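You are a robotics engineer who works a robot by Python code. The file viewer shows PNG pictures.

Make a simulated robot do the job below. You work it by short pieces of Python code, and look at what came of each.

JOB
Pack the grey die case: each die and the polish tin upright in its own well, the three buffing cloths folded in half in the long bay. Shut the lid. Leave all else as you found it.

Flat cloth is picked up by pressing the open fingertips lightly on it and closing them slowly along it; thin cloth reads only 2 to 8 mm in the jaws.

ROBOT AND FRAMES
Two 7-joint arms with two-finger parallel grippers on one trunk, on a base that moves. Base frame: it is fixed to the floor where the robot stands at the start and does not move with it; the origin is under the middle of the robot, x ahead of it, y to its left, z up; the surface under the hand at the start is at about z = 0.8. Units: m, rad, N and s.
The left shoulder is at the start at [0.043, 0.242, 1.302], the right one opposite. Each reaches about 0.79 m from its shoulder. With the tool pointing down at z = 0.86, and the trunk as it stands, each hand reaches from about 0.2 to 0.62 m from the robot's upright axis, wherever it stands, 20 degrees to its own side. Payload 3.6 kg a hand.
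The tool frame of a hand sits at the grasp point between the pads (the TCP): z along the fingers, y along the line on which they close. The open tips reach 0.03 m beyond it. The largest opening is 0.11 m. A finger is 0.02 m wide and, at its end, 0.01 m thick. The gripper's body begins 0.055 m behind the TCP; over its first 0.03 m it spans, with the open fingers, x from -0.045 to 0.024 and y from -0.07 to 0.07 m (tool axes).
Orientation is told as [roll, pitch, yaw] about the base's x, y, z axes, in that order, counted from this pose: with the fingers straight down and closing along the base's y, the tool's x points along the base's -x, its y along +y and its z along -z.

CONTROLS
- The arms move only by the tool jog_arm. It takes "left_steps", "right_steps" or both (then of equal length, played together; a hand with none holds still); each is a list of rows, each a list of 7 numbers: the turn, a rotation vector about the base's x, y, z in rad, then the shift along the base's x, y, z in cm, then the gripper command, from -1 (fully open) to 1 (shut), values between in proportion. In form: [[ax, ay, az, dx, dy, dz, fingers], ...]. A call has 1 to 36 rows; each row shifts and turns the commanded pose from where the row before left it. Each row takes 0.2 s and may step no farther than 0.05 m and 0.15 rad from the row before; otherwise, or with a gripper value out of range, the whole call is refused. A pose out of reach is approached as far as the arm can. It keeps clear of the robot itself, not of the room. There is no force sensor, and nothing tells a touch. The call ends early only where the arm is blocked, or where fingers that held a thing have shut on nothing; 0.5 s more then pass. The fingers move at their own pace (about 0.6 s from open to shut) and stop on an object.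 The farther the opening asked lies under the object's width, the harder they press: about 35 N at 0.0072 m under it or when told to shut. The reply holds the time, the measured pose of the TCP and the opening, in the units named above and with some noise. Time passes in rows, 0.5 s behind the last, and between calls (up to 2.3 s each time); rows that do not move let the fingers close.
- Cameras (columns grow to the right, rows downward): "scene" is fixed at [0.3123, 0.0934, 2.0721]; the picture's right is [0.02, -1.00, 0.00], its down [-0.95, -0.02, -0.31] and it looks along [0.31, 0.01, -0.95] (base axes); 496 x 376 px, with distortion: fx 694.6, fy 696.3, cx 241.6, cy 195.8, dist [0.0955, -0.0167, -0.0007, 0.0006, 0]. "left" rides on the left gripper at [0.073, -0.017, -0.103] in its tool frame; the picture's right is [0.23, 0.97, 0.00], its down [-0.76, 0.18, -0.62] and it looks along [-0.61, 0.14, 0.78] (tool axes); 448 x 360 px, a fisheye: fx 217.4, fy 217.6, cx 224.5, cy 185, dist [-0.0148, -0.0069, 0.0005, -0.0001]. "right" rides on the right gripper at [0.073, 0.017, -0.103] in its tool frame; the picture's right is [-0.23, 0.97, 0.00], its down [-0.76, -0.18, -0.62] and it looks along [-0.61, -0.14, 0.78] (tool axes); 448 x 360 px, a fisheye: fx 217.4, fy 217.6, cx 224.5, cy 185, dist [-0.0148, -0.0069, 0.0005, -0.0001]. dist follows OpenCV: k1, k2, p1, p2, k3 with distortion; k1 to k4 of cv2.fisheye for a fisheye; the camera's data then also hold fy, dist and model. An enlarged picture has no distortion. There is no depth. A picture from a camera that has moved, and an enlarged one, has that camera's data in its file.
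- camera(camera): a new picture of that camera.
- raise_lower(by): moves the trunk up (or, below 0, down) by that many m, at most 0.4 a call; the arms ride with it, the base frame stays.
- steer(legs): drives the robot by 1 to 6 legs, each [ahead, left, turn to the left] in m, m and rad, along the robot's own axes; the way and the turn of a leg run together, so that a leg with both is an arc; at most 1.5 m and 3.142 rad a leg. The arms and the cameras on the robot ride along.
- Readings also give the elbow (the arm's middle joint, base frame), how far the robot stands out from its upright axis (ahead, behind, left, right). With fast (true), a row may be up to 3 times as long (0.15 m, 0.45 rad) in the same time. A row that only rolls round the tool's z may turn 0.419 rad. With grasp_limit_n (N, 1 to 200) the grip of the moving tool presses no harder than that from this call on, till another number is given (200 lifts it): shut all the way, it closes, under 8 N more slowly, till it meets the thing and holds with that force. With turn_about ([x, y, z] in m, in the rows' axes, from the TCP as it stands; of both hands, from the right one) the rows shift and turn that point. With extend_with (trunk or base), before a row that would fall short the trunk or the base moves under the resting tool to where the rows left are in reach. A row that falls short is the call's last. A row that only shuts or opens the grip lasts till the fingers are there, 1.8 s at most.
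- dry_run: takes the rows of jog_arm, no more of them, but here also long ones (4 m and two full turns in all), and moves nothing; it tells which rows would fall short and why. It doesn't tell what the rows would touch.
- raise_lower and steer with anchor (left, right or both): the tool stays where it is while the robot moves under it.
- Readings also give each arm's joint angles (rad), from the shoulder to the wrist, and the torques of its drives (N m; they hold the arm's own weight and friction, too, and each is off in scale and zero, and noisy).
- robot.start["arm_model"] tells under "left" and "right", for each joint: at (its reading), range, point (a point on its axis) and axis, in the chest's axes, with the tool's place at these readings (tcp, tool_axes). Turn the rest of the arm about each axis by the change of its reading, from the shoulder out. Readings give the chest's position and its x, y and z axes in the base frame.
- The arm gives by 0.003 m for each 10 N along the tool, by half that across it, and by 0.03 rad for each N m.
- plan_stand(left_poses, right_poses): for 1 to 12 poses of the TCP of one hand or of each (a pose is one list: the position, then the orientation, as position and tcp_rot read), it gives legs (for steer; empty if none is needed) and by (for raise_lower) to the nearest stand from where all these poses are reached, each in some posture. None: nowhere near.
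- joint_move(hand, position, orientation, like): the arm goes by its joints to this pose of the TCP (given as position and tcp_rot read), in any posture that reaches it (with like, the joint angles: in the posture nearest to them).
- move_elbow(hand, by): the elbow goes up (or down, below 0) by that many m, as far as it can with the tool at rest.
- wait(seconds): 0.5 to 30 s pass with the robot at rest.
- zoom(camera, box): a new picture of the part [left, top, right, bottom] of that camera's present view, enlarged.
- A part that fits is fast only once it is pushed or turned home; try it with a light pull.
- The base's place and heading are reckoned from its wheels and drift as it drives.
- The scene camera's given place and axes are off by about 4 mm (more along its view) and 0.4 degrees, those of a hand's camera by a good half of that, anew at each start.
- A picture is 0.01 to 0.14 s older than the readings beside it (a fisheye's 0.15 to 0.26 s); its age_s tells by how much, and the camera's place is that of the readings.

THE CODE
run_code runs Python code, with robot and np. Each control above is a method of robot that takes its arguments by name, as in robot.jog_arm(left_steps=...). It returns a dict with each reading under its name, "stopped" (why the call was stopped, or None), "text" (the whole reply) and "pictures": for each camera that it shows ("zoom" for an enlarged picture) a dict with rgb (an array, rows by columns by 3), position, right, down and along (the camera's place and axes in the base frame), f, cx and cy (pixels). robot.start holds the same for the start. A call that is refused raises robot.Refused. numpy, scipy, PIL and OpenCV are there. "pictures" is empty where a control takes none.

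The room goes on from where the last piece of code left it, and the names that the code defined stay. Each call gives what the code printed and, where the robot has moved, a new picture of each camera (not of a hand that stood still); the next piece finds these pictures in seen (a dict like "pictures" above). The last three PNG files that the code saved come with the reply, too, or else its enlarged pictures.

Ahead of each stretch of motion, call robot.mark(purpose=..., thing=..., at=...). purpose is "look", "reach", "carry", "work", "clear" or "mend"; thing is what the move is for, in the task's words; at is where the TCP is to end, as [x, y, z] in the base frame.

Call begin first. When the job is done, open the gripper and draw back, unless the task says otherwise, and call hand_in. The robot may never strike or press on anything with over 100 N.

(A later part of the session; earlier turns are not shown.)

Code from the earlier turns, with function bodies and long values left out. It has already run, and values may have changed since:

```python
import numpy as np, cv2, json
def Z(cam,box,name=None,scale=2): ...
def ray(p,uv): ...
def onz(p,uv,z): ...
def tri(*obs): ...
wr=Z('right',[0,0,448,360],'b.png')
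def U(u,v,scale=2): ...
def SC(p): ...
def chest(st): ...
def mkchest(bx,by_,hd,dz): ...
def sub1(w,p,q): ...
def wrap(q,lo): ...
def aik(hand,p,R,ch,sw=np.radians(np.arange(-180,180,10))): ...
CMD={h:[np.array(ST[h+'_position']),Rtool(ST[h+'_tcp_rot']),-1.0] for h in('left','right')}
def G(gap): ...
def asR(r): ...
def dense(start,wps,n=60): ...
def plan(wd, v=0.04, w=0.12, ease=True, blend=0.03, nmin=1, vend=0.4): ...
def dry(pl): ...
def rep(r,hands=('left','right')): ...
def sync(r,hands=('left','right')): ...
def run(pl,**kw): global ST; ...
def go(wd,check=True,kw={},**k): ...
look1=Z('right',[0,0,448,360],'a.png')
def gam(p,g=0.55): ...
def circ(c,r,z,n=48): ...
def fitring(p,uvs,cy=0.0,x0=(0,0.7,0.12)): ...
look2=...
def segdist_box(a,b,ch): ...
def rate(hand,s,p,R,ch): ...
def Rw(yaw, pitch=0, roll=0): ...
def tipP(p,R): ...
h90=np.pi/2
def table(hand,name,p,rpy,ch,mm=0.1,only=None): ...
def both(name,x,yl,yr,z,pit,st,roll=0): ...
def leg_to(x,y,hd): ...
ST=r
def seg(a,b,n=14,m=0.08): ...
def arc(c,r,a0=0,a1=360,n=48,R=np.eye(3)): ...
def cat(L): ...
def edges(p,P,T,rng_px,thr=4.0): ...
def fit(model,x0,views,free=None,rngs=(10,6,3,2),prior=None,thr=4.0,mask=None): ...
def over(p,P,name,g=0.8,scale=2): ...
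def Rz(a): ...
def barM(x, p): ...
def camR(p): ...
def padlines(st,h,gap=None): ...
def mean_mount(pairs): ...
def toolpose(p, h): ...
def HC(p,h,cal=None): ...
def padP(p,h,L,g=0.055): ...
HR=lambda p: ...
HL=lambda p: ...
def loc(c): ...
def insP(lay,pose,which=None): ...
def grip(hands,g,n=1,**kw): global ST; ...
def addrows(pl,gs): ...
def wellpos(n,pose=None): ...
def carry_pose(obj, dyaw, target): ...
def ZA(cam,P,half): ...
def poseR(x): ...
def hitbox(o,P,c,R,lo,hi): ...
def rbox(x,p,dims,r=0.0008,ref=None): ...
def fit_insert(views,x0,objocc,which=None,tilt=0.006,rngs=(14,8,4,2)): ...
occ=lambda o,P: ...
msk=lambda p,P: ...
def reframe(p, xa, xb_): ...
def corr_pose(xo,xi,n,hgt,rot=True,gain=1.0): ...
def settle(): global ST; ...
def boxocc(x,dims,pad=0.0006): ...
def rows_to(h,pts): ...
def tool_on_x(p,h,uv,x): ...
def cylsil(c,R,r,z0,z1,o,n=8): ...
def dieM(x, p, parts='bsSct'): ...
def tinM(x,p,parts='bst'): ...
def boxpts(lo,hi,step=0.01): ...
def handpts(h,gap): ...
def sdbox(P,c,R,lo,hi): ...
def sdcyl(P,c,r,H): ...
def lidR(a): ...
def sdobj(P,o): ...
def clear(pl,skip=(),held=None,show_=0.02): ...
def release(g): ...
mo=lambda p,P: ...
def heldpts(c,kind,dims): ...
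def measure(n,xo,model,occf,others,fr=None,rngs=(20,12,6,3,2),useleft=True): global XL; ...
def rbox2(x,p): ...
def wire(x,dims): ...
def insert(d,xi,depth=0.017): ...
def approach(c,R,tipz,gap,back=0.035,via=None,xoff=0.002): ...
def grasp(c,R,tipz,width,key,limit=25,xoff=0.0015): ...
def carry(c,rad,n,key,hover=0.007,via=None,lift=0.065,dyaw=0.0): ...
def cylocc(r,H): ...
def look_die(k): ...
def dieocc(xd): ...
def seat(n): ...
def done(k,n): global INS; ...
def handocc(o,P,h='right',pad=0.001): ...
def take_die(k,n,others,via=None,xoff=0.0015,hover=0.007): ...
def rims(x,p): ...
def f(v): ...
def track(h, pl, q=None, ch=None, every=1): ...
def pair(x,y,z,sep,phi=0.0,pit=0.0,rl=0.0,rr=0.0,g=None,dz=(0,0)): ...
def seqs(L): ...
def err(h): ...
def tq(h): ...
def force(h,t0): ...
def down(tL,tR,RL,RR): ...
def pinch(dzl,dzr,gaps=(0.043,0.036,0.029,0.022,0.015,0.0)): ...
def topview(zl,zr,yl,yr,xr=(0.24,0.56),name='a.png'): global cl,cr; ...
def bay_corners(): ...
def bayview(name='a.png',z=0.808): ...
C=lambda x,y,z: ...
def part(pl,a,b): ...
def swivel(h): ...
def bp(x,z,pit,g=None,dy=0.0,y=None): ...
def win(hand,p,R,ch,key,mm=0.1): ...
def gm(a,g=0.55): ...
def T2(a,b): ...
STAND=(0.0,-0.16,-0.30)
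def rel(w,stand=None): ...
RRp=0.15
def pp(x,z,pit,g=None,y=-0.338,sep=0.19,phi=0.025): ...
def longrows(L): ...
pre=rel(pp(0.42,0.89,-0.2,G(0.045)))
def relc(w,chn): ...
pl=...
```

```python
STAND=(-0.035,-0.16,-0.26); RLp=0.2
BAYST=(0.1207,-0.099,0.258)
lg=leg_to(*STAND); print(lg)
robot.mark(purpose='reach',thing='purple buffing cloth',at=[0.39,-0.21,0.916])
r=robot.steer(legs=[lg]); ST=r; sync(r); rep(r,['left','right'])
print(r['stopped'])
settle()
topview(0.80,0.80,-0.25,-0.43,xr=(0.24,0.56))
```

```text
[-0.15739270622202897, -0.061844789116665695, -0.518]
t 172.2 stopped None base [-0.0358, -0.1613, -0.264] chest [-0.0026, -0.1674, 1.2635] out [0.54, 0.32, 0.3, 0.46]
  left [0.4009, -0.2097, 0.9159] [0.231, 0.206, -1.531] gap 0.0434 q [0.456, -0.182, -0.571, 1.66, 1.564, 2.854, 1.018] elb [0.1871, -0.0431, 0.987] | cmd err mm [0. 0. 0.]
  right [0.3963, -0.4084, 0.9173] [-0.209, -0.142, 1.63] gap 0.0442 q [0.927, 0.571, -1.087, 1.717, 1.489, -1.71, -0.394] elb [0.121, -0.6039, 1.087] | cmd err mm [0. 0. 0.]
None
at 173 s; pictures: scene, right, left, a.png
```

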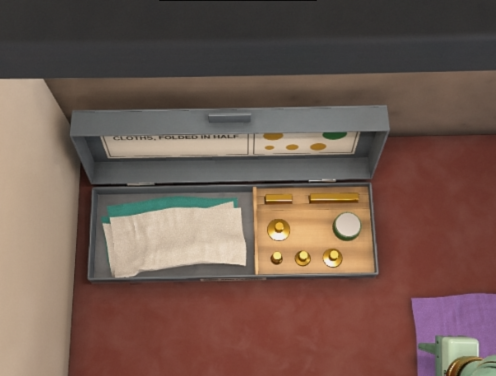

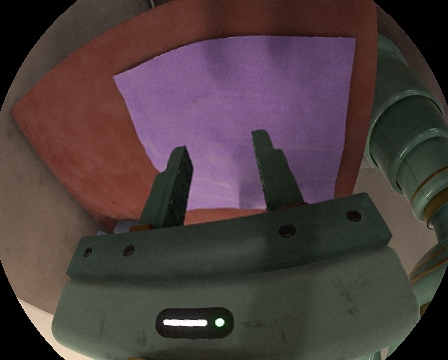

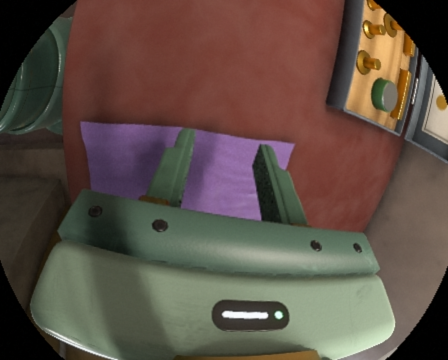

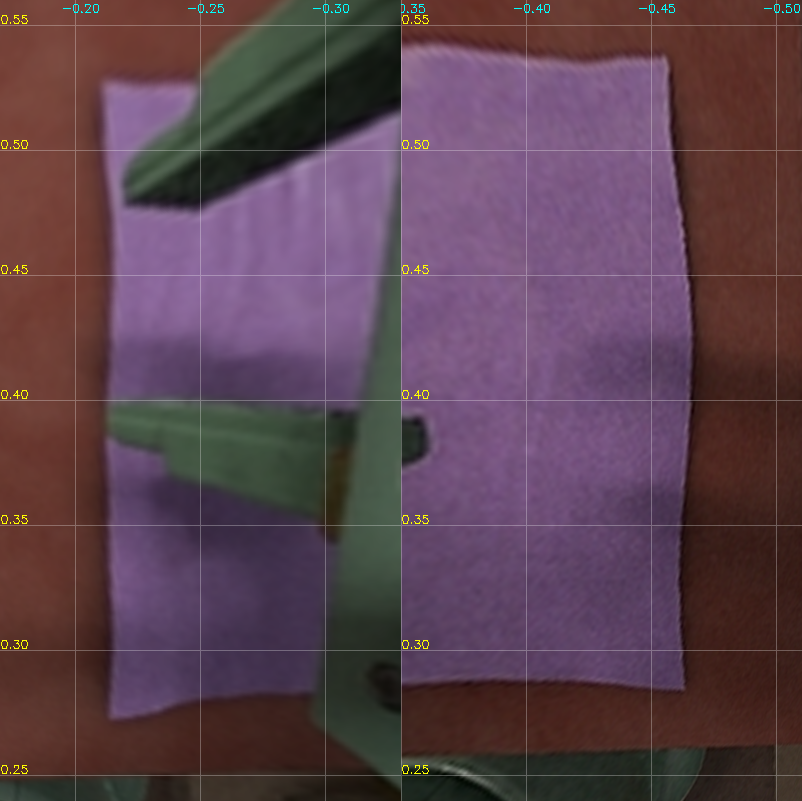

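```python
THING='purple buffing cloth'
PH=0.04
TL=np.array([0.409,-0.243]); TR=np.array([0.4175,-0.435])
RLP=Rz(PH)@Rw(-h90,0.008,RLp); RRP=Rz(PH)@Rw(h90,-0.005,RRp)
def pw(zl,zr,g=G(0.045)): return {'left':(tipP(np.r_[TL,zl],RLP),RLP,g),'right':(tipP(np.r_[TR,zr],RRP),RRP,g)}
pl=plan(seqs([pw(0.83,0.83),pw(0.808,0.808)]),v=0.022,w=0.1,blend=0.01)
t=dry(pl); print(len(pl['left']['rows']),t)
if 'every row' in t:
    robot.mark(purpose='reach',thing=THING,at=list(map(float,pl['left']['P'][-1])))
    r=run(pl); settle()
    t0={h:tq(h) for h in('left','right')}
    topview(0.80,0.80,-0.25,-0.43,xr=(0.24,0.56))
```

```text
6 every row is in reach
t 175.0 stopped None base [-0.0358, -0.1614, -0.264] chest [-0.0036, -0.1676, 1.2633] out [0.58, 0.32, 0.31, 0.42]
  left [0.4086, -0.2494, 0.8376] [-0.007, 0.199, -1.529] gap 0.0434 q [0.607, -0.244, -0.534, 1.138, 2.203, 2.37, 1.552] elb [0.2188, -0.0699, 1.015] | cmd err mm [-0.9 -0.5  0.2]
  right [0.4172, -0.4394, 0.8388] [-0.01, -0.15, 1.611] gap 0.0442 q [0.932, 0.417, -1.1, 1.234, 1.559, -1.676, -0.693] elb [0.1471, -0.565, 1.0749] | cmd err mm [-0.3  0.1  1.1]
at 175 s; pictures: scene, right, left, a.png
```

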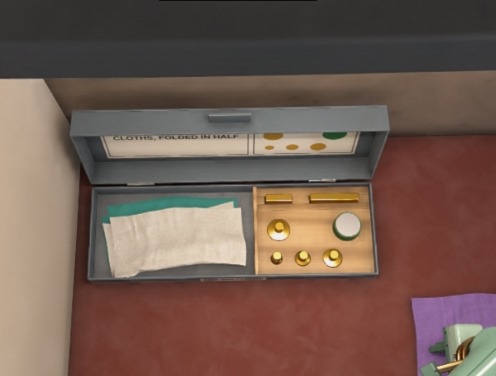

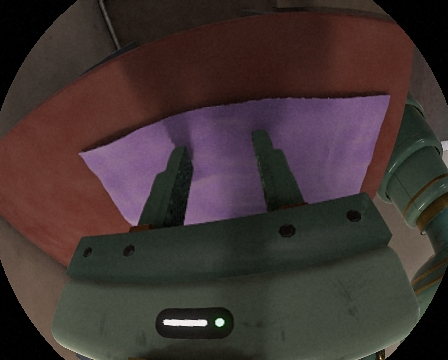

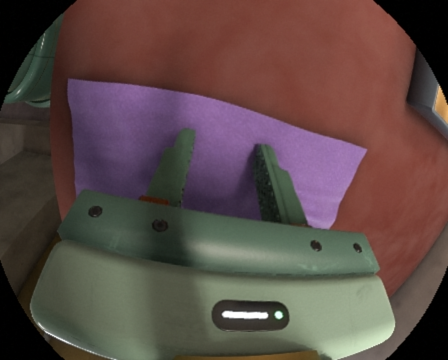

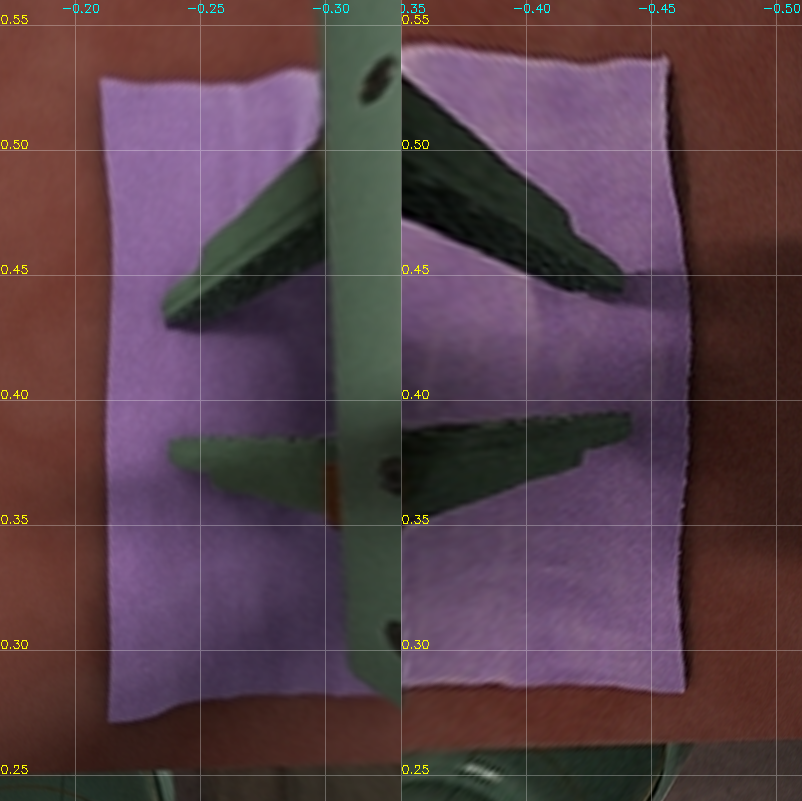

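```python
TL=np.array([0.410,-0.243]); TR=np.array([0.417,-0.435])
ZL,ZR=0.796,0.797
pl=plan(seqs([pw(ZL,ZR)]),v=0.005,w=0.1)
print(len(pl['left']['rows']))
robot.mark(purpose='reach',thing=THING,at=list(map(float,pl['left']['P'][-1])))
r=run(pl)
print({h:round(force(h,t0[h]),1) for h in t0},{h:np.round(tq(h)-t0[h],2) for h in t0})
cl=HL(Z('left',[150,95,310,200],'a.png',2)); cr=HR(Z('right',[140,95,300,200],'b.png',2))
```

```text
4
t 176.6 stopped None base [-0.0359, -0.1613, -0.264] chest [-0.005, -0.1667, 1.2639] out [0.58, 0.32, 0.31, 0.42]
  left [0.4091, -0.2493, 0.829] [-0.007, 0.199, -1.529] gap 0.0434 q [0.623, -0.23, -0.565, 1.098, 2.283, 2.309, 1.616] elb [0.2239, -0.068, 1.0171] | cmd err mm [-1.4 -0.4  3.6]
  right [0.4171, -0.4398, 0.8312] [-0.009, -0.146, 1.611] gap 0.0444 q [0.925, 0.401, -1.1, 1.197, 1.543, -1.656, -0.721] elb [0.1481, -0.5601, 1.073] | cmd err mm [ 0.1 -0.3  4.5]
{'left': 4.8, 'right': 8.8} {'left': array([-2.1 , -0.22,  0.11, -1.75,  0.35, -0.21,  0.01]), 'right': array([-4.56, -0.74, -2.2 , -0.55,  0.17,  0.31, -0.01])}
at 177 s; pictures: scene, right, left, a.png, b.png
```

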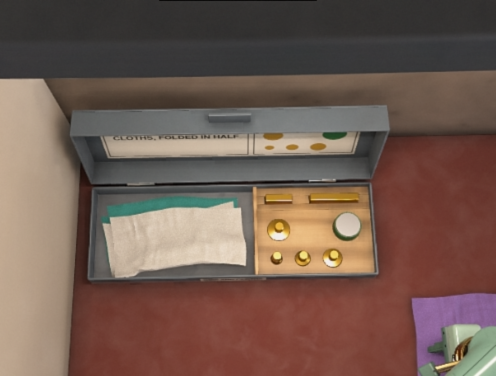

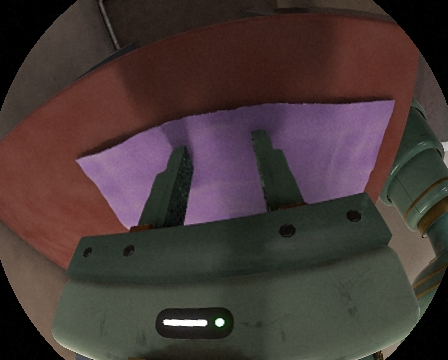

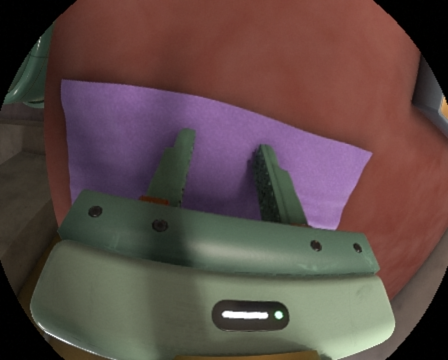

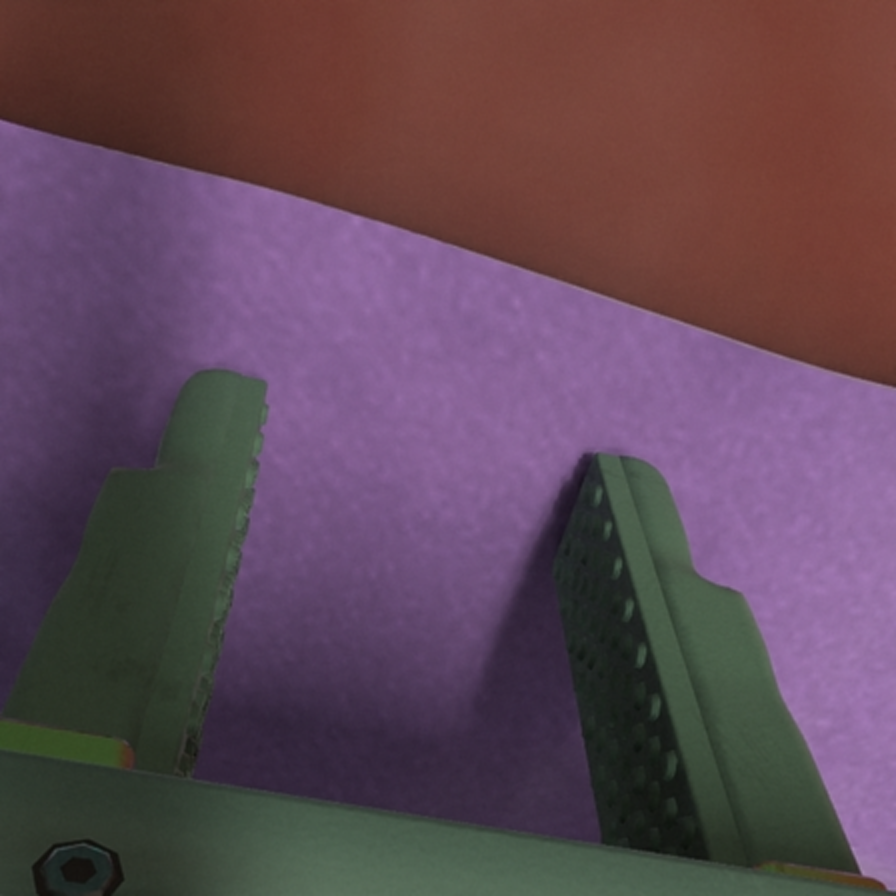

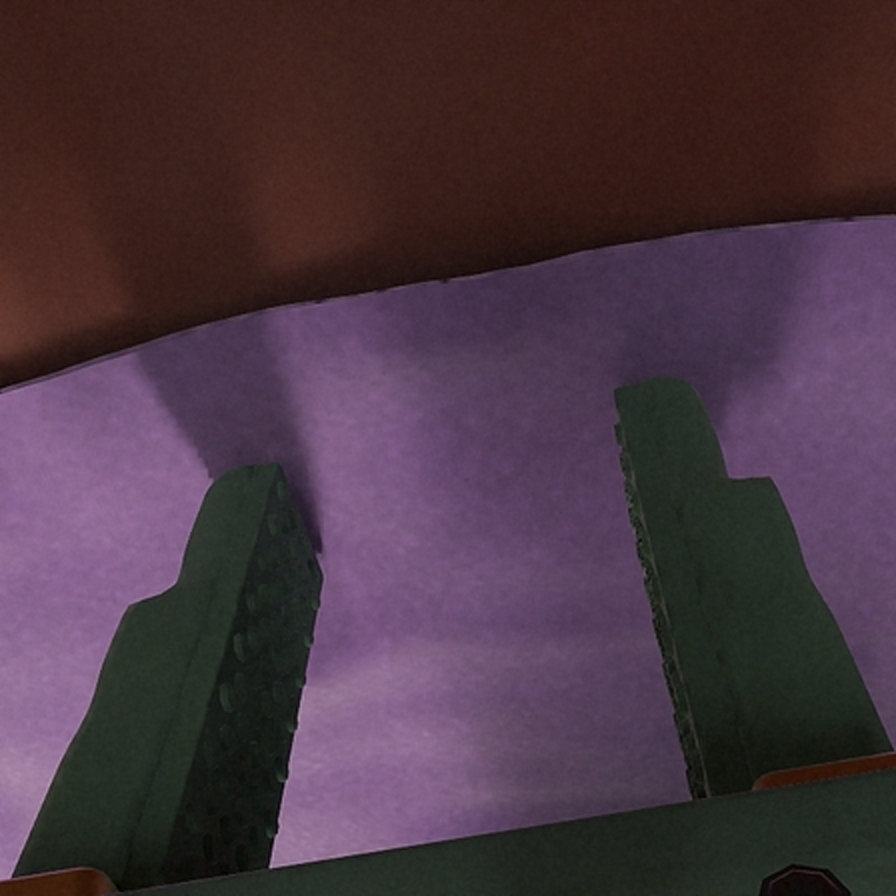

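```python
ZL,ZR=0.794,0.796
L=[pw(ZL,ZR),pw(ZL,ZR)]+[pw(ZL,ZR,G(g)) for g in(0.040,0.035,0.030,0.025)]
robot.mark(purpose='reach',thing=THING,at=list(map(float,L[-1]['left'][0])))
r=run(longrows(L)); settle()
print({h:round(force(h,t0[h]),1) for h in t0})
topview(0.80,0.80,-0.25,-0.43,xr=(0.24,0.56))
```

```text
t 179.1 stopped stopped in row 6 (left hand): the held thing left the tool; the commanded pose is now the measured one base [-0.0358, -0.1614, -0.264] chest [-0.0045, -0.1673, 1.2634] out [0.58, 0.32, 0.31, 0.42]
  left [0.4095, -0.2508, 0.8292] [-0.009, 0.199, -1.533] gap 0.0238 q [0.625, -0.234, -0.562, 1.094, 2.279, 2.309, 1.613] elb [0.2238, -0.069, 1.017] | cmd err mm [-1.  -1.9  5.8]
  right [0.4164, -0.4392, 0.8312] [0.002, -0.146, 1.611] gap 0.0235 q [0.929, 0.4, -1.101, 1.197, 1.552, -1.669, -0.714] elb [0.149, -0.56, 1.0729] | cmd err mm [-0.6  0.3  5.5]
time_s: 179.1
left_position: [0.4095, -0.2508, 0.8292]
left_tcp_rot: [-0.009, 0.199, -1.533]
left_finger_gap: 0.0238
left_joint angles: [0.625, -0.234, -0.562, 1.094, 2.279, 2.309, 1.613]
left_joint torques: [10.92, -3.98, 0.64, 6.01, -0.13, -0.29, 0.17]
left_elbow: [0.2238, -0.069, 1.017]
right_position: [0.4164, -0.4392, 0.8312]
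right_tcp_rot: [0.002, -0.146, 1.611]
right_finger_gap: 0.0235
right_joint angles: [0.929, 0.4, -1.101, 1.197, 1.552, -1.669, -0.714]
right_joint torques: [20.64, -0.13, 7.84, 5.26, -0.15, 0.27, -0.11]
right_elbow: [0.149, -0.56, 1.0729]
left joints allow a turn abou
{'left': 0.7, 'right': 3.0}
at 180 s; pictures: scene, right, left, a.png
```

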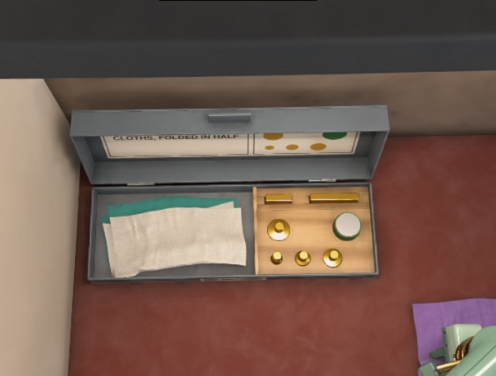

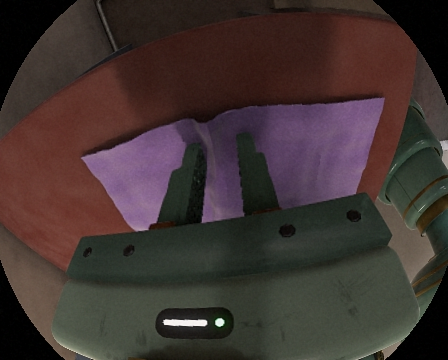

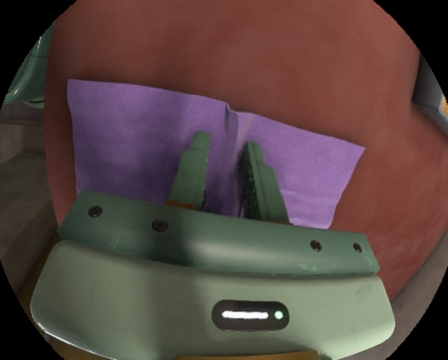

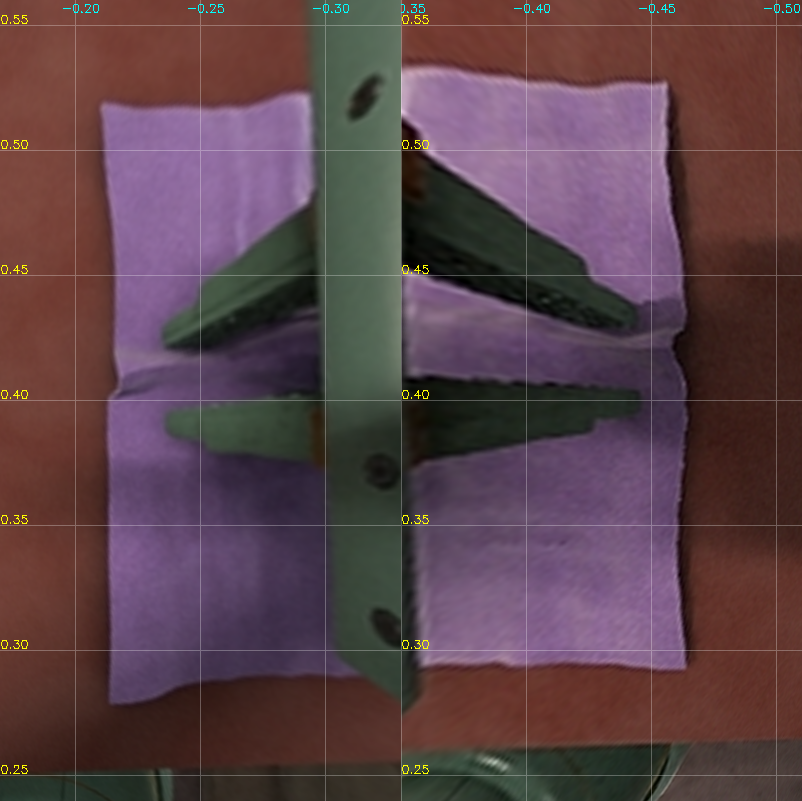

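```python
print({h:(np.round(CMD[h][0],4),CMD[h][2]) for h in CMD})
def dn(dl,dr,g): return {'left':(CMD['left'][0]-[0,0,dl],CMD['left'][1],g),'right':(CMD['right'][0]-[0,0,dr],CMD['right'][1],g)}
L=[dn(0.005,0.005,G(0.025)),dn(0.005,0.005,G(0.025))]+[dn(0.005,0.005,G(g)) for g in(0.020,0.014)]+[dn(0.005,0.005,1.0)]
robot.mark(purpose='reach',thing=THING,at=list(map(float,L[-1]['left'][0])))
r=run(longrows(L),grasp_limit_n=35); settle()
print({h:round(force(h,t0[h]),1) for h in t0},ST['left_finger_gap'],ST['right_finger_gap'])
topview(0.80,0.80,-0.25,-0.43,xr=(0.24,0.56))
cl=HL(Z('left',[150,75,310,200],'b.png',2)); cr=HR(Z('right',[140,75,300,200],'c.png',2))
```

```text
{'left': (array([ 0.4095, -0.2508,  0.8292]), 0.5454545454545454), 'right': (array([ 0.4164, -0.4392,  0.8312]), 0.5454545454545454)}
t 185.6 stopped None base [-0.0358, -0.1614, -0.264] chest [-0.0061, -0.1665, 1.2639] out [0.58, 0.32, 0.31, 0.42]
  left [0.411, -0.2513, 0.8289] [-0.002, 0.192, -1.533] gap 0.0053 q [0.623, -0.241, -0.55, 1.087, 2.283, 2.286, 1.618] elb [0.223, -0.071, 1.017] | cmd err mm [ 1.5 -0.5  4.7]
  right [0.4163, -0.4388, 0.8311] [0.0, -0.15, 1.611] gap 0.0074 q [0.929, 0.396, -1.1, 1.187, 1.552, -1.663, -0.723] elb [0.15, -0.5592, 1.073] | cmd err mm [-0.1  0.4  4.9]
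{'left': 11.8, 'right': 13.2} 0.0053 0.0074
at 186 s; pictures: scene, right, left, a.png, b.png, c.png
```

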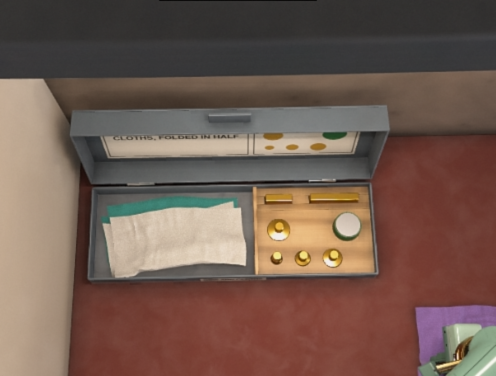

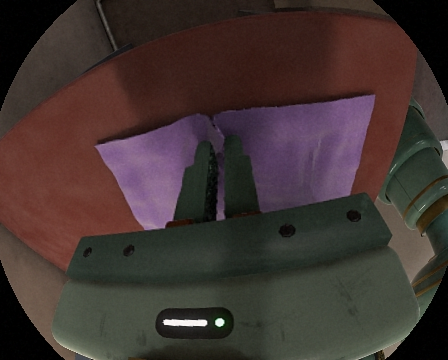

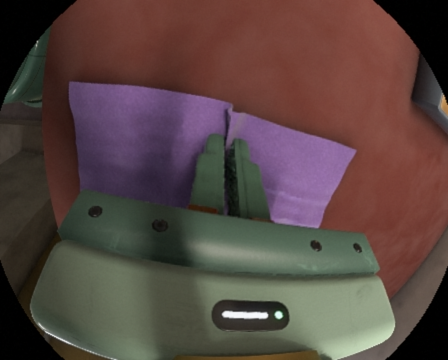

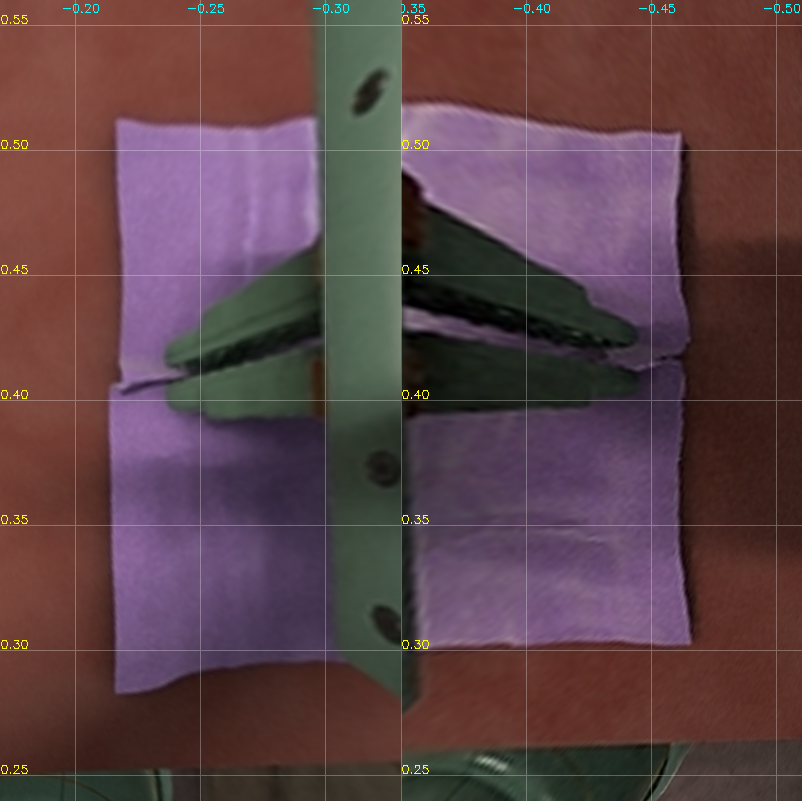

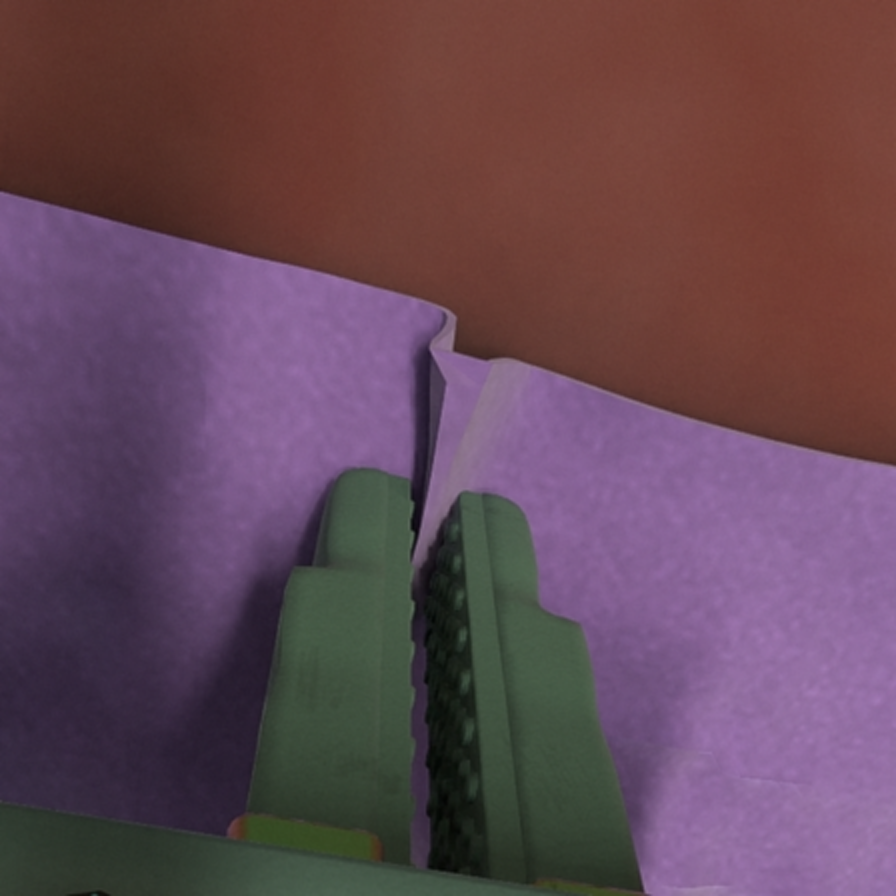

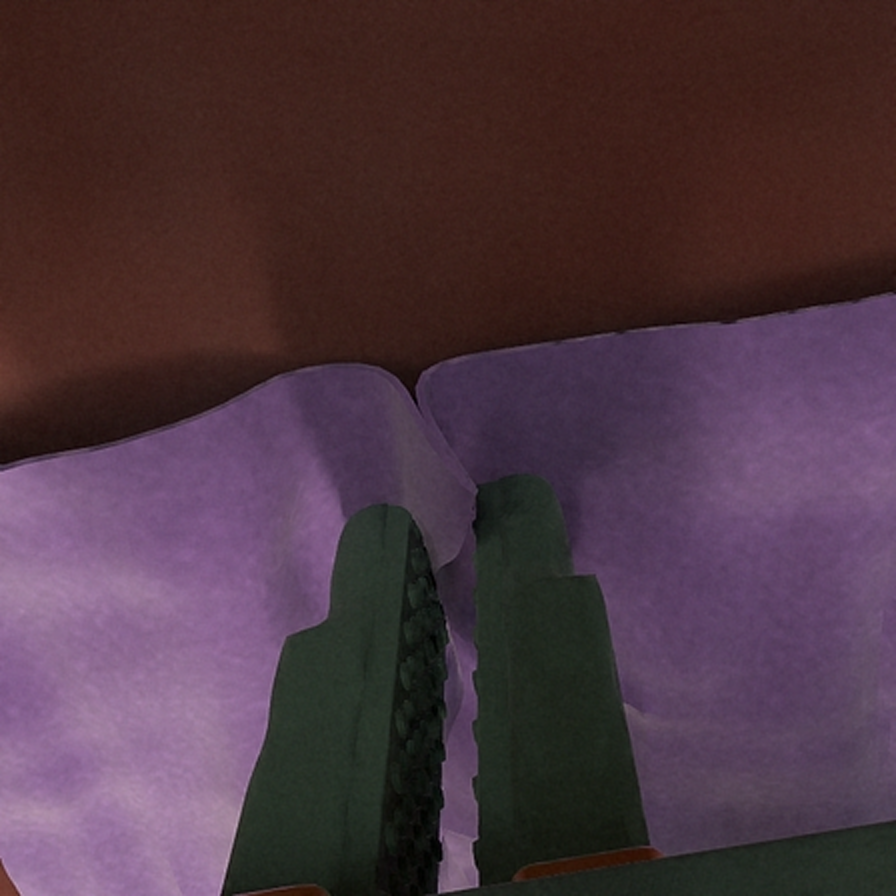

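```python
SEP=0.187; RLs=0.25; RRs=0.15
def frm(w,a,b):  # pose w given with base at a -> same arm pose with base at b
    Rr=Rz(b[2]-a[2]); return {h:(Rr@(p-np.array([a[0],a[1],0]))+[b[0],b[1],0],Rr@R,g) for h,(p,R,g) in w.items()}
NOW=ST['robot x, y, heading']
CARRY=pair(0.60,0.17,0.995,SEP,0.10,-0.6,0.24,0.15,1.0)
cw=frm(CARRY,BAYST,NOW); print({h:np.round(cw[h][0],3) for h in cw})
def lp(x,y,z,pit,phi,rl=0.2,sep=0.188): return pair(x,y,z,sep,phi,pit,rl,0.15,1.0)
L=[lp(0.4137,-0.340,0.812,0,0.03),lp(0.418,-0.340,0.84,-0.07,0.03),lp(0.43,-0.339,0.88,-0.22,0.03),lp(0.448,-0.335,0.925,-0.4,0.02),lp(0.478,-0.30,0.975,-0.55,-0.08,0.21,SEP),cw]
pl=plan(seqs(L),v=0.025,w=0.08,blend=0.02)
print(len(pl['left']['rows']),dry(pl)); clear(pl,show_=0.05)
print([np.round(q[4:6],2) for q,ok,e in track('left',pl)])
```

```text
{'left': array([ 0.534, -0.082,  1.019]), 'right': array([ 0.458, -0.25 ,  1.019])}
17 every row is in reach
clearance mm (row): {'l/fing/table': (-2.3, 0), 'r/fing/table': (-0.3, 0)}
[array([2.27, 2.33]), array([2.23, 2.44]), array([2.17, 2.52]), array([2.12, 2.59]), array([2.08, 2.65]), array([2.03, 2.69]), array([1.99, 2.73]), array([1.99, 2.75]), array([1.99, 2.74]), array([2.01, 2.7 ]), array([2.07, 2.62]), array([2.14, 2.54]), array([2.22, 2.46]), array([2.3 , 2.38]), array([2.39, 2.3 ]), array([2.46, 2.24]), array([2.49, 2.21])]
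at 186 s; pictures: scene
```

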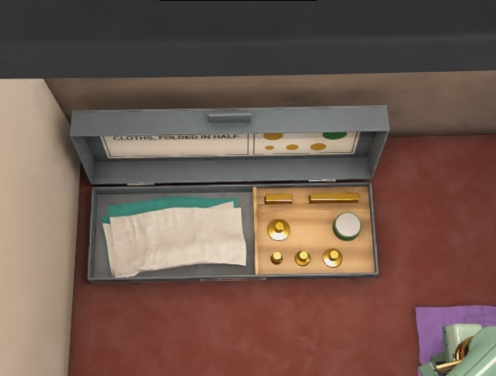

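```python
PLP=pl
robot.mark(purpose='carry',thing=THING,at=list(map(float,pl['left']['P'][-1])))
r=run(pl,grasp_limit_n=200); settle()
print(ST['left_finger_gap'],ST['right_finger_gap'])
cl=HL(Z('left',[100,20,350,220],'a.png',2)); cr=HR(Z('right',[100,20,350,220],'b.png',2))
s=SC(Z('scene',[296,190,496,376],'c.png',2))
```

```text
t 190.0 stopped None base [-0.0359, -0.1614, -0.264] chest [-0.0034, -0.1674, 1.2635] out [0.56, 0.32, 0.41, 0.31]
  left [0.5347, -0.0812, 1.0184] [0.616, 0.199, -1.85] gap 0.0022 q [0.604, 0.358, -0.459, 1.969, 2.487, 2.222, 1.18] elb [0.2669, 0.1111, 1.017] | cmd err mm [ 0.5  0.5 -0.7]
  right [0.459, -0.2494, 1.0186] [-0.609, -0.129, 1.236] gap 0.0024 q [1.028, 0.066, -1.157, 1.689, 1.063, -2.091, 0.473] elb [0.2049, -0.4682, 1.0872] | cmd err mm [ 0.6  0.3 -0.9]
0.0022 0.0024
at 191 s; pictures: scene, right, left, a.png, b.png, c.png
```

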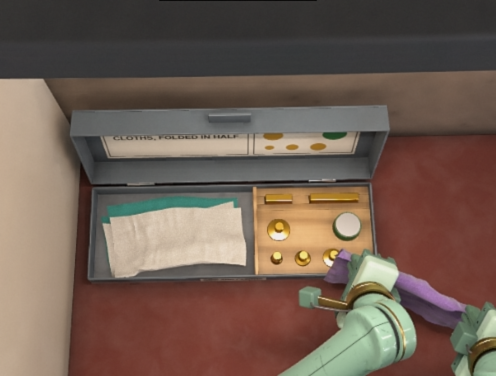

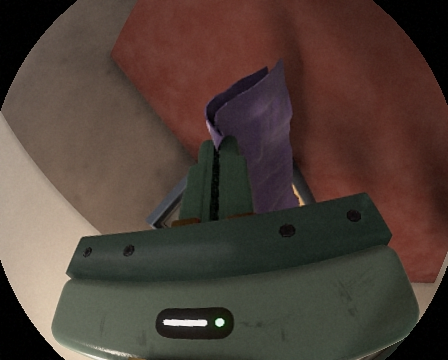

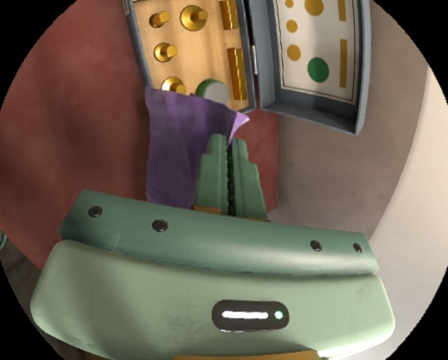

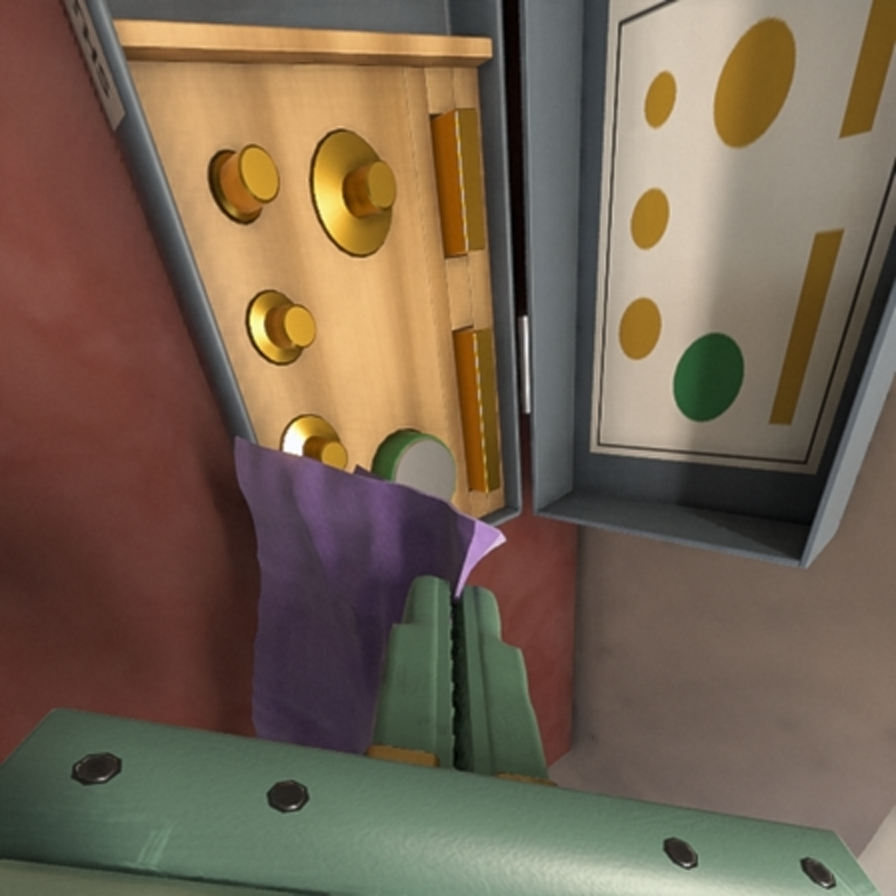

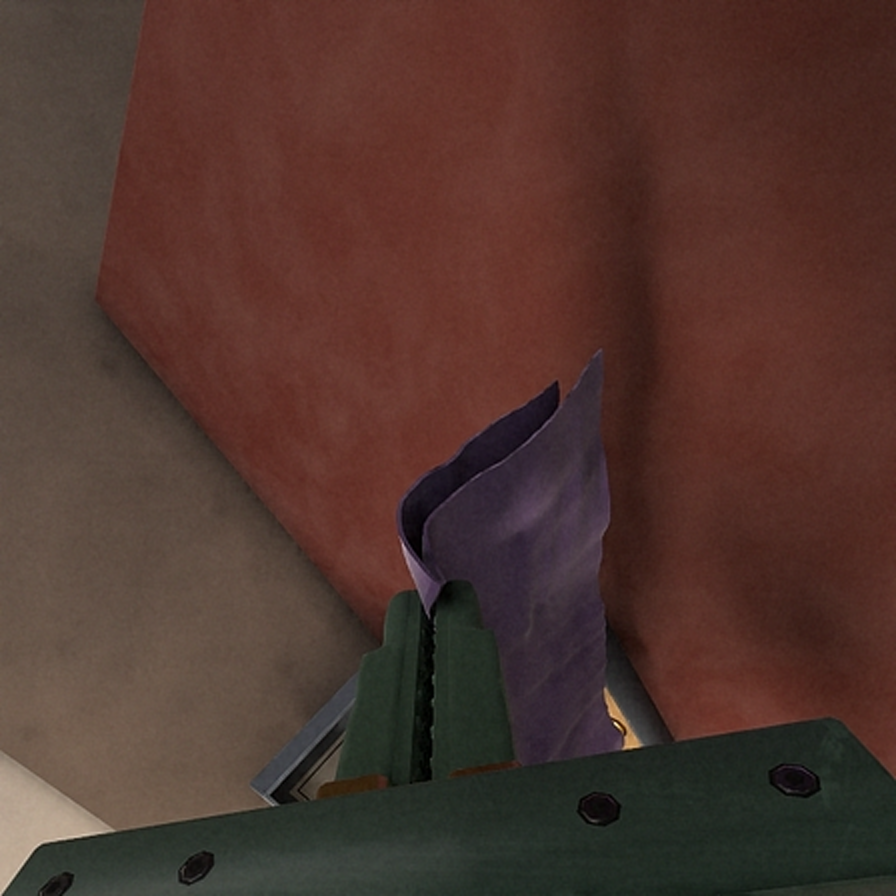

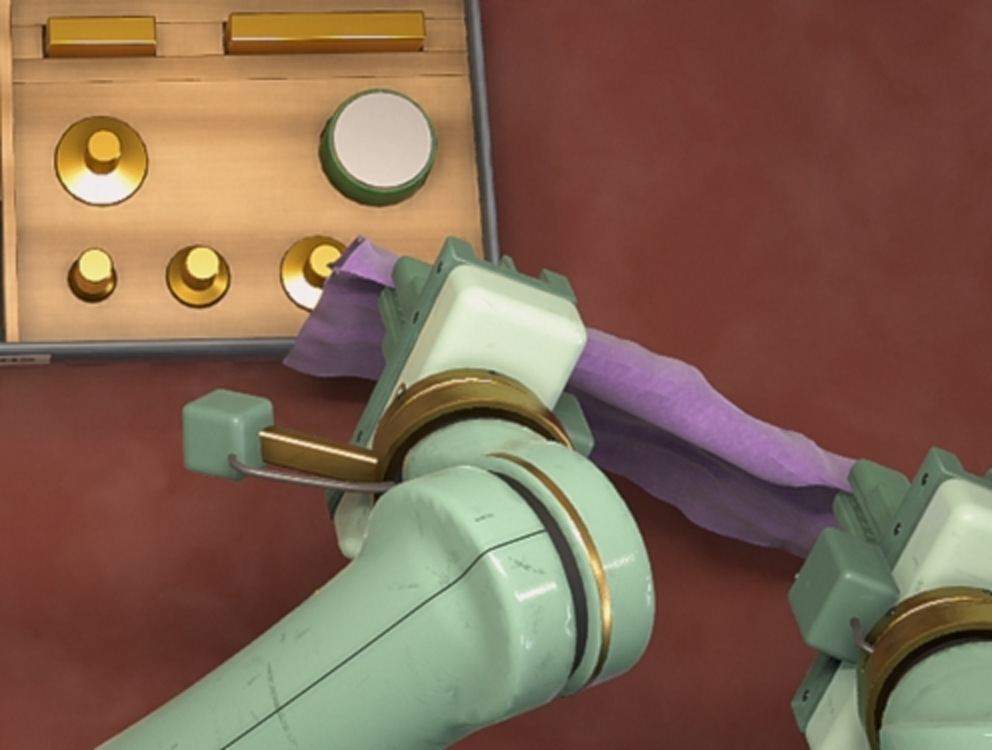

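```python
print(tri((cl,U(235,437)),(s,U(283,362))), tri((cl,U(506,540)),(s,U(361,238))))
lg=leg_to(*BAYST); print(lg)
x0,y0,h0=ST['robot x, y, heading']
for f in np.linspace(0,1,6):
    dh=lg[2]*f; d=Rz(h0+dh/2)@np.array([lg[0],lg[1],0])*f*np.sinc(dh/2/np.pi)
    st=(x0+d[0],y0+d[1],h0+dh)
    w=frm({h:(np.array(ST[h+'_position']),CMD[h][1],1) for h in('left','right')},(x0,y0,h0),st)
    e=frm({'l':(np.array(ST['left_elbow']),np.eye(3),1)},(x0,y0,h0),st)['l'][0]
    print(np.round(st,3),{h:np.round(w[h][0],3) for h in w},np.round(e,3))
    clear({h:dict(P=np.array([w[h][0]]*2),Q=np.array([w[h][1]]*2),G=np.array([1,1.])) for h in w},show_=0.07)
```

```text
(array([ 0.5464, -0.049 ,  0.8534]), array([0.0022, 0.0022])) (array([ 0.5664, -0.063 ,  1.0043]), array([0.0015, 0.0015]))
[0.1581009916889149, 0.06358871797692725, 0.522]
[-0.036 -0.161 -0.264] {'left': array([ 0.535, -0.081,  1.018]), 'right': array([ 0.459, -0.25 ,  1.018])} [0.267 0.111 1.017]
clearance mm (row): {}
[-0.002 -0.156 -0.16 ] {'left': array([ 0.557, -0.017,  1.018]), 'right': array([ 0.499, -0.192,  1.018])} [0.27  0.147 1.017]
clearance mm (row): {}
[ 0.031 -0.146 -0.055] {'left': array([0.572, 0.05 , 1.018]), 'right': array([ 0.533, -0.13 ,  1.018])} [0.27  0.183 1.017]
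clearance mm (row): {}
[ 0.062 -0.134  0.049] {'left': array([0.58 , 0.118, 1.018]), 'right': array([ 0.56 , -0.065,  1.018])} [0.266 0.219 1.017]
clearance mm (row): {}
[ 0.092 -0.118  0.154] {'left': array([0.581, 0.187, 1.018]), 'right': array([0.58 , 0.002, 1.018])} [0.259 0.254 1.017]
clearance mm (row): {}
[ 0.121 -0.099  0.258] {'left': array([0.575, 0.255, 1.018]), 'right': array([0.594, 0.071, 1.018])} [0.247 0.288 1.017]
clearance mm (row): {}
at 191 s; pictures: none, as the robot has not moved
```

```python
robot.mark(purpose='carry',thing=THING,at=[0.575,0.255,1.018])
r=robot.steer(legs=[lg]); ST=r; gsv={h:CMD[h][2] for h in CMD}; sync(r); rep(r,['left','right'])
print(r['stopped'],{h:CMD[h][2] for h in CMD})
settle()
cl=HL(Z('left',[0,0,448,360],'a.png',2)); cr=HR(Z('right',[0,0,448,360],'b.png',2))
s=SC(Z('scene',[60,150,300,330],'c.png',2))
```

```text
t 194.1 stopped None base [0.1202, -0.0981, 0.256] chest [0.1521, -0.0892, 1.2634] out [0.56, 0.31, 0.41, 0.31]
  left [0.5756, 0.2539, 1.0181] [0.613, 0.199, -1.33] gap 0.0022 q [0.604, 0.358, -0.459, 1.967, 2.487, 2.222, 1.178] elb [0.2478, 0.2869, 1.0171] | cmd err mm [0. 0. 0.]
  right [0.5942, 0.07, 1.0184] [-0.609, -0.131, 1.757] gap 0.0024 q [1.028, 0.068, -1.157, 1.691, 1.061, -2.087, 0.471] elb [0.482, -0.2459, 1.087] | cmd err mm [0. 0. 0.]
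None {'left': 1.0, 'right': 1.0}
at 195 s; pictures: scene, right, left, a.png, b.png, c.png
```

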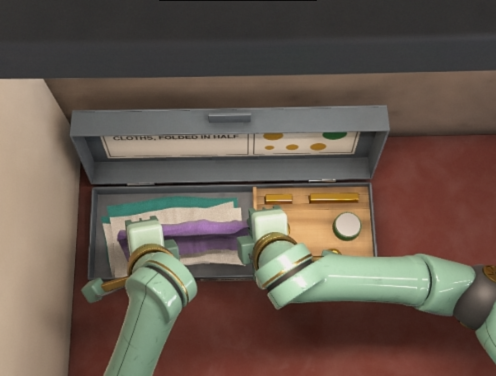

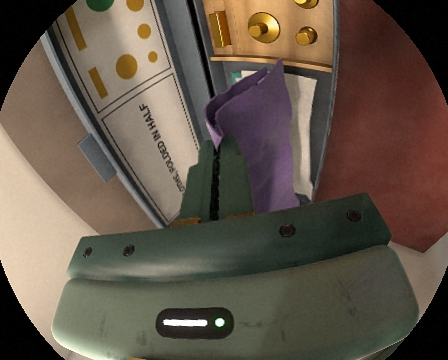

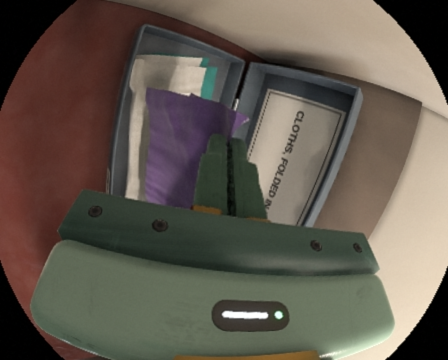

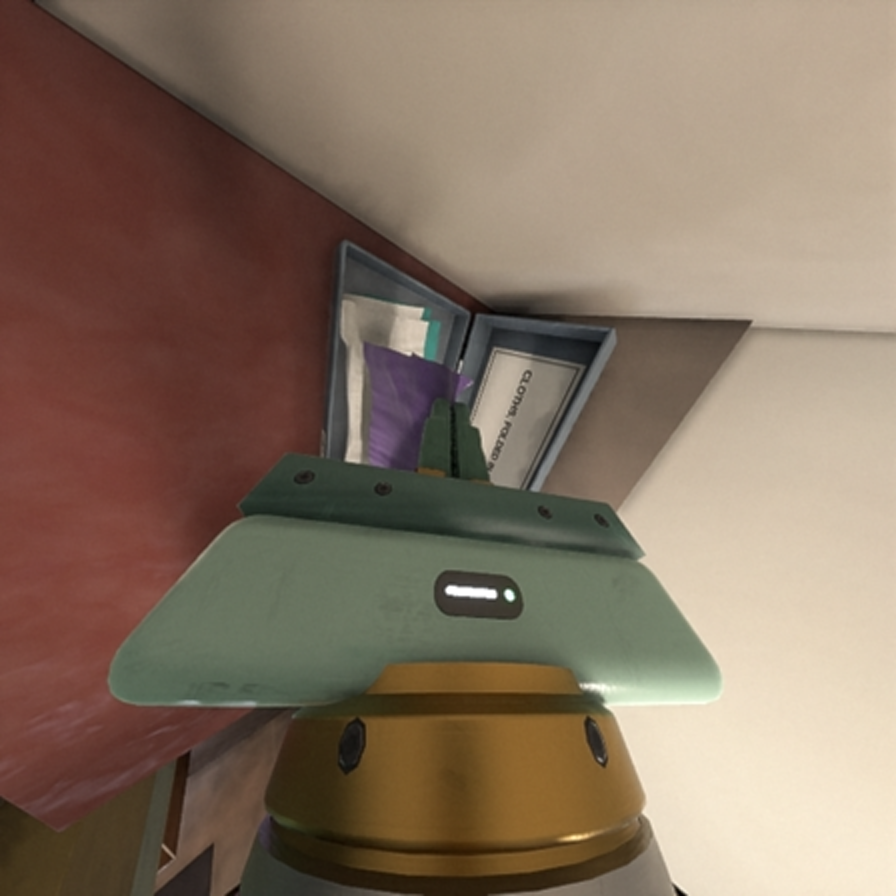

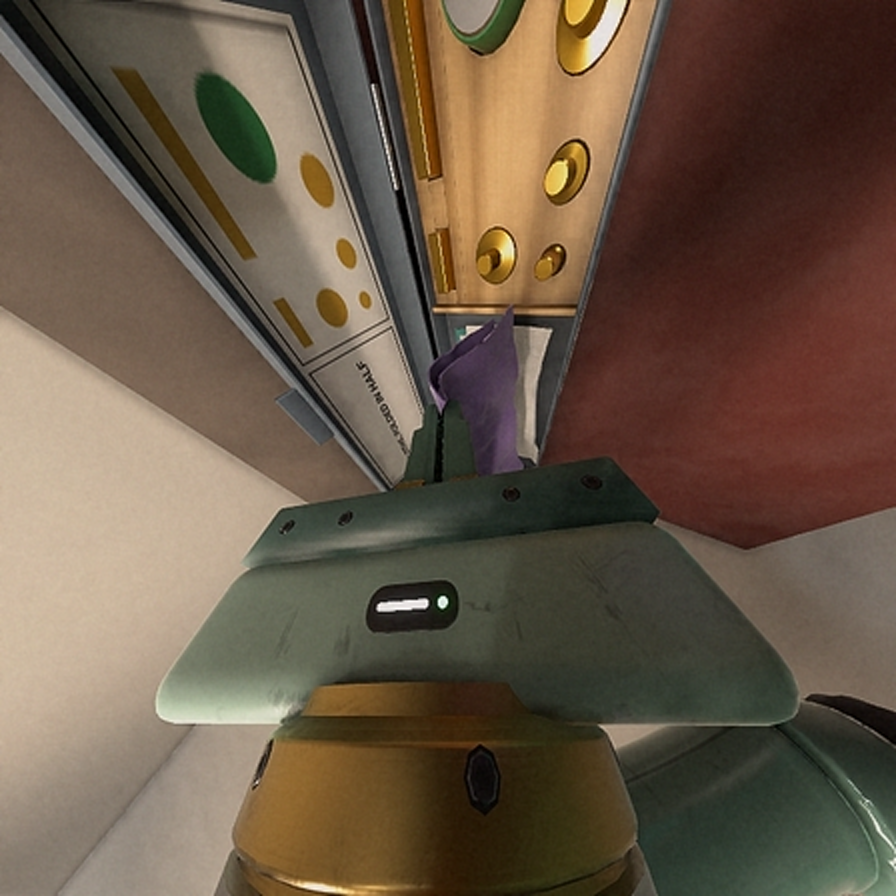

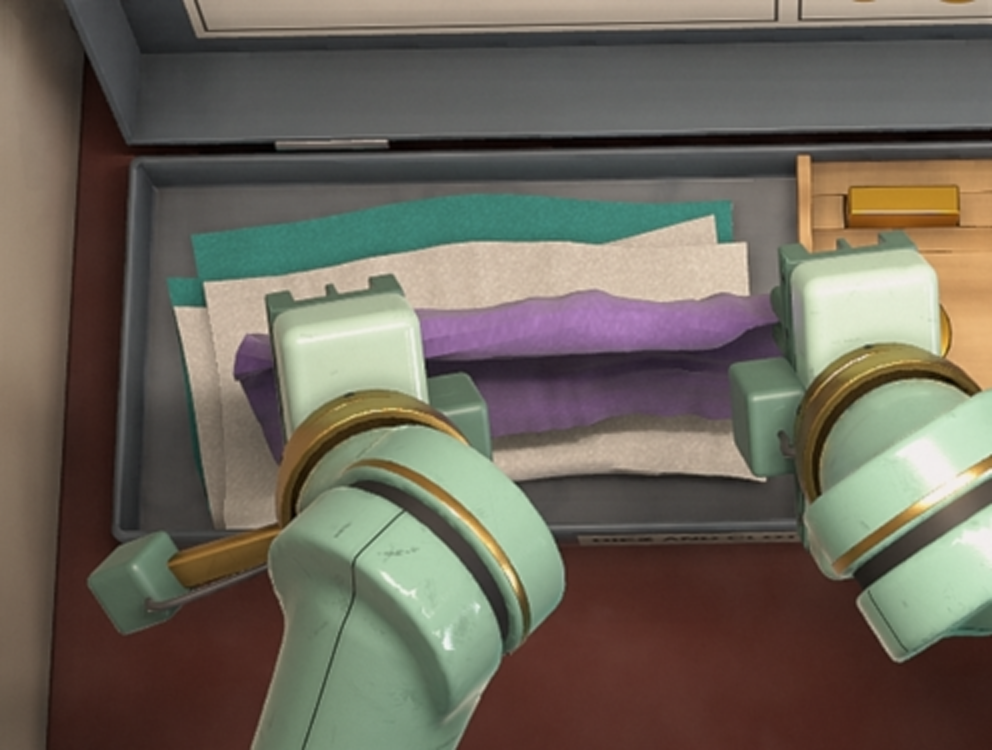

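```python
cl=HL(Z('left',[125,15,255,135],'a.png',2)); cr=HR(Z('right',[195,10,345,140],'b.png',2))
ct=HR(Z('right',[60,115,135,200],'c.png',2))
```

```text
at 195 s; pictures: a.png, b.png, c.png
```

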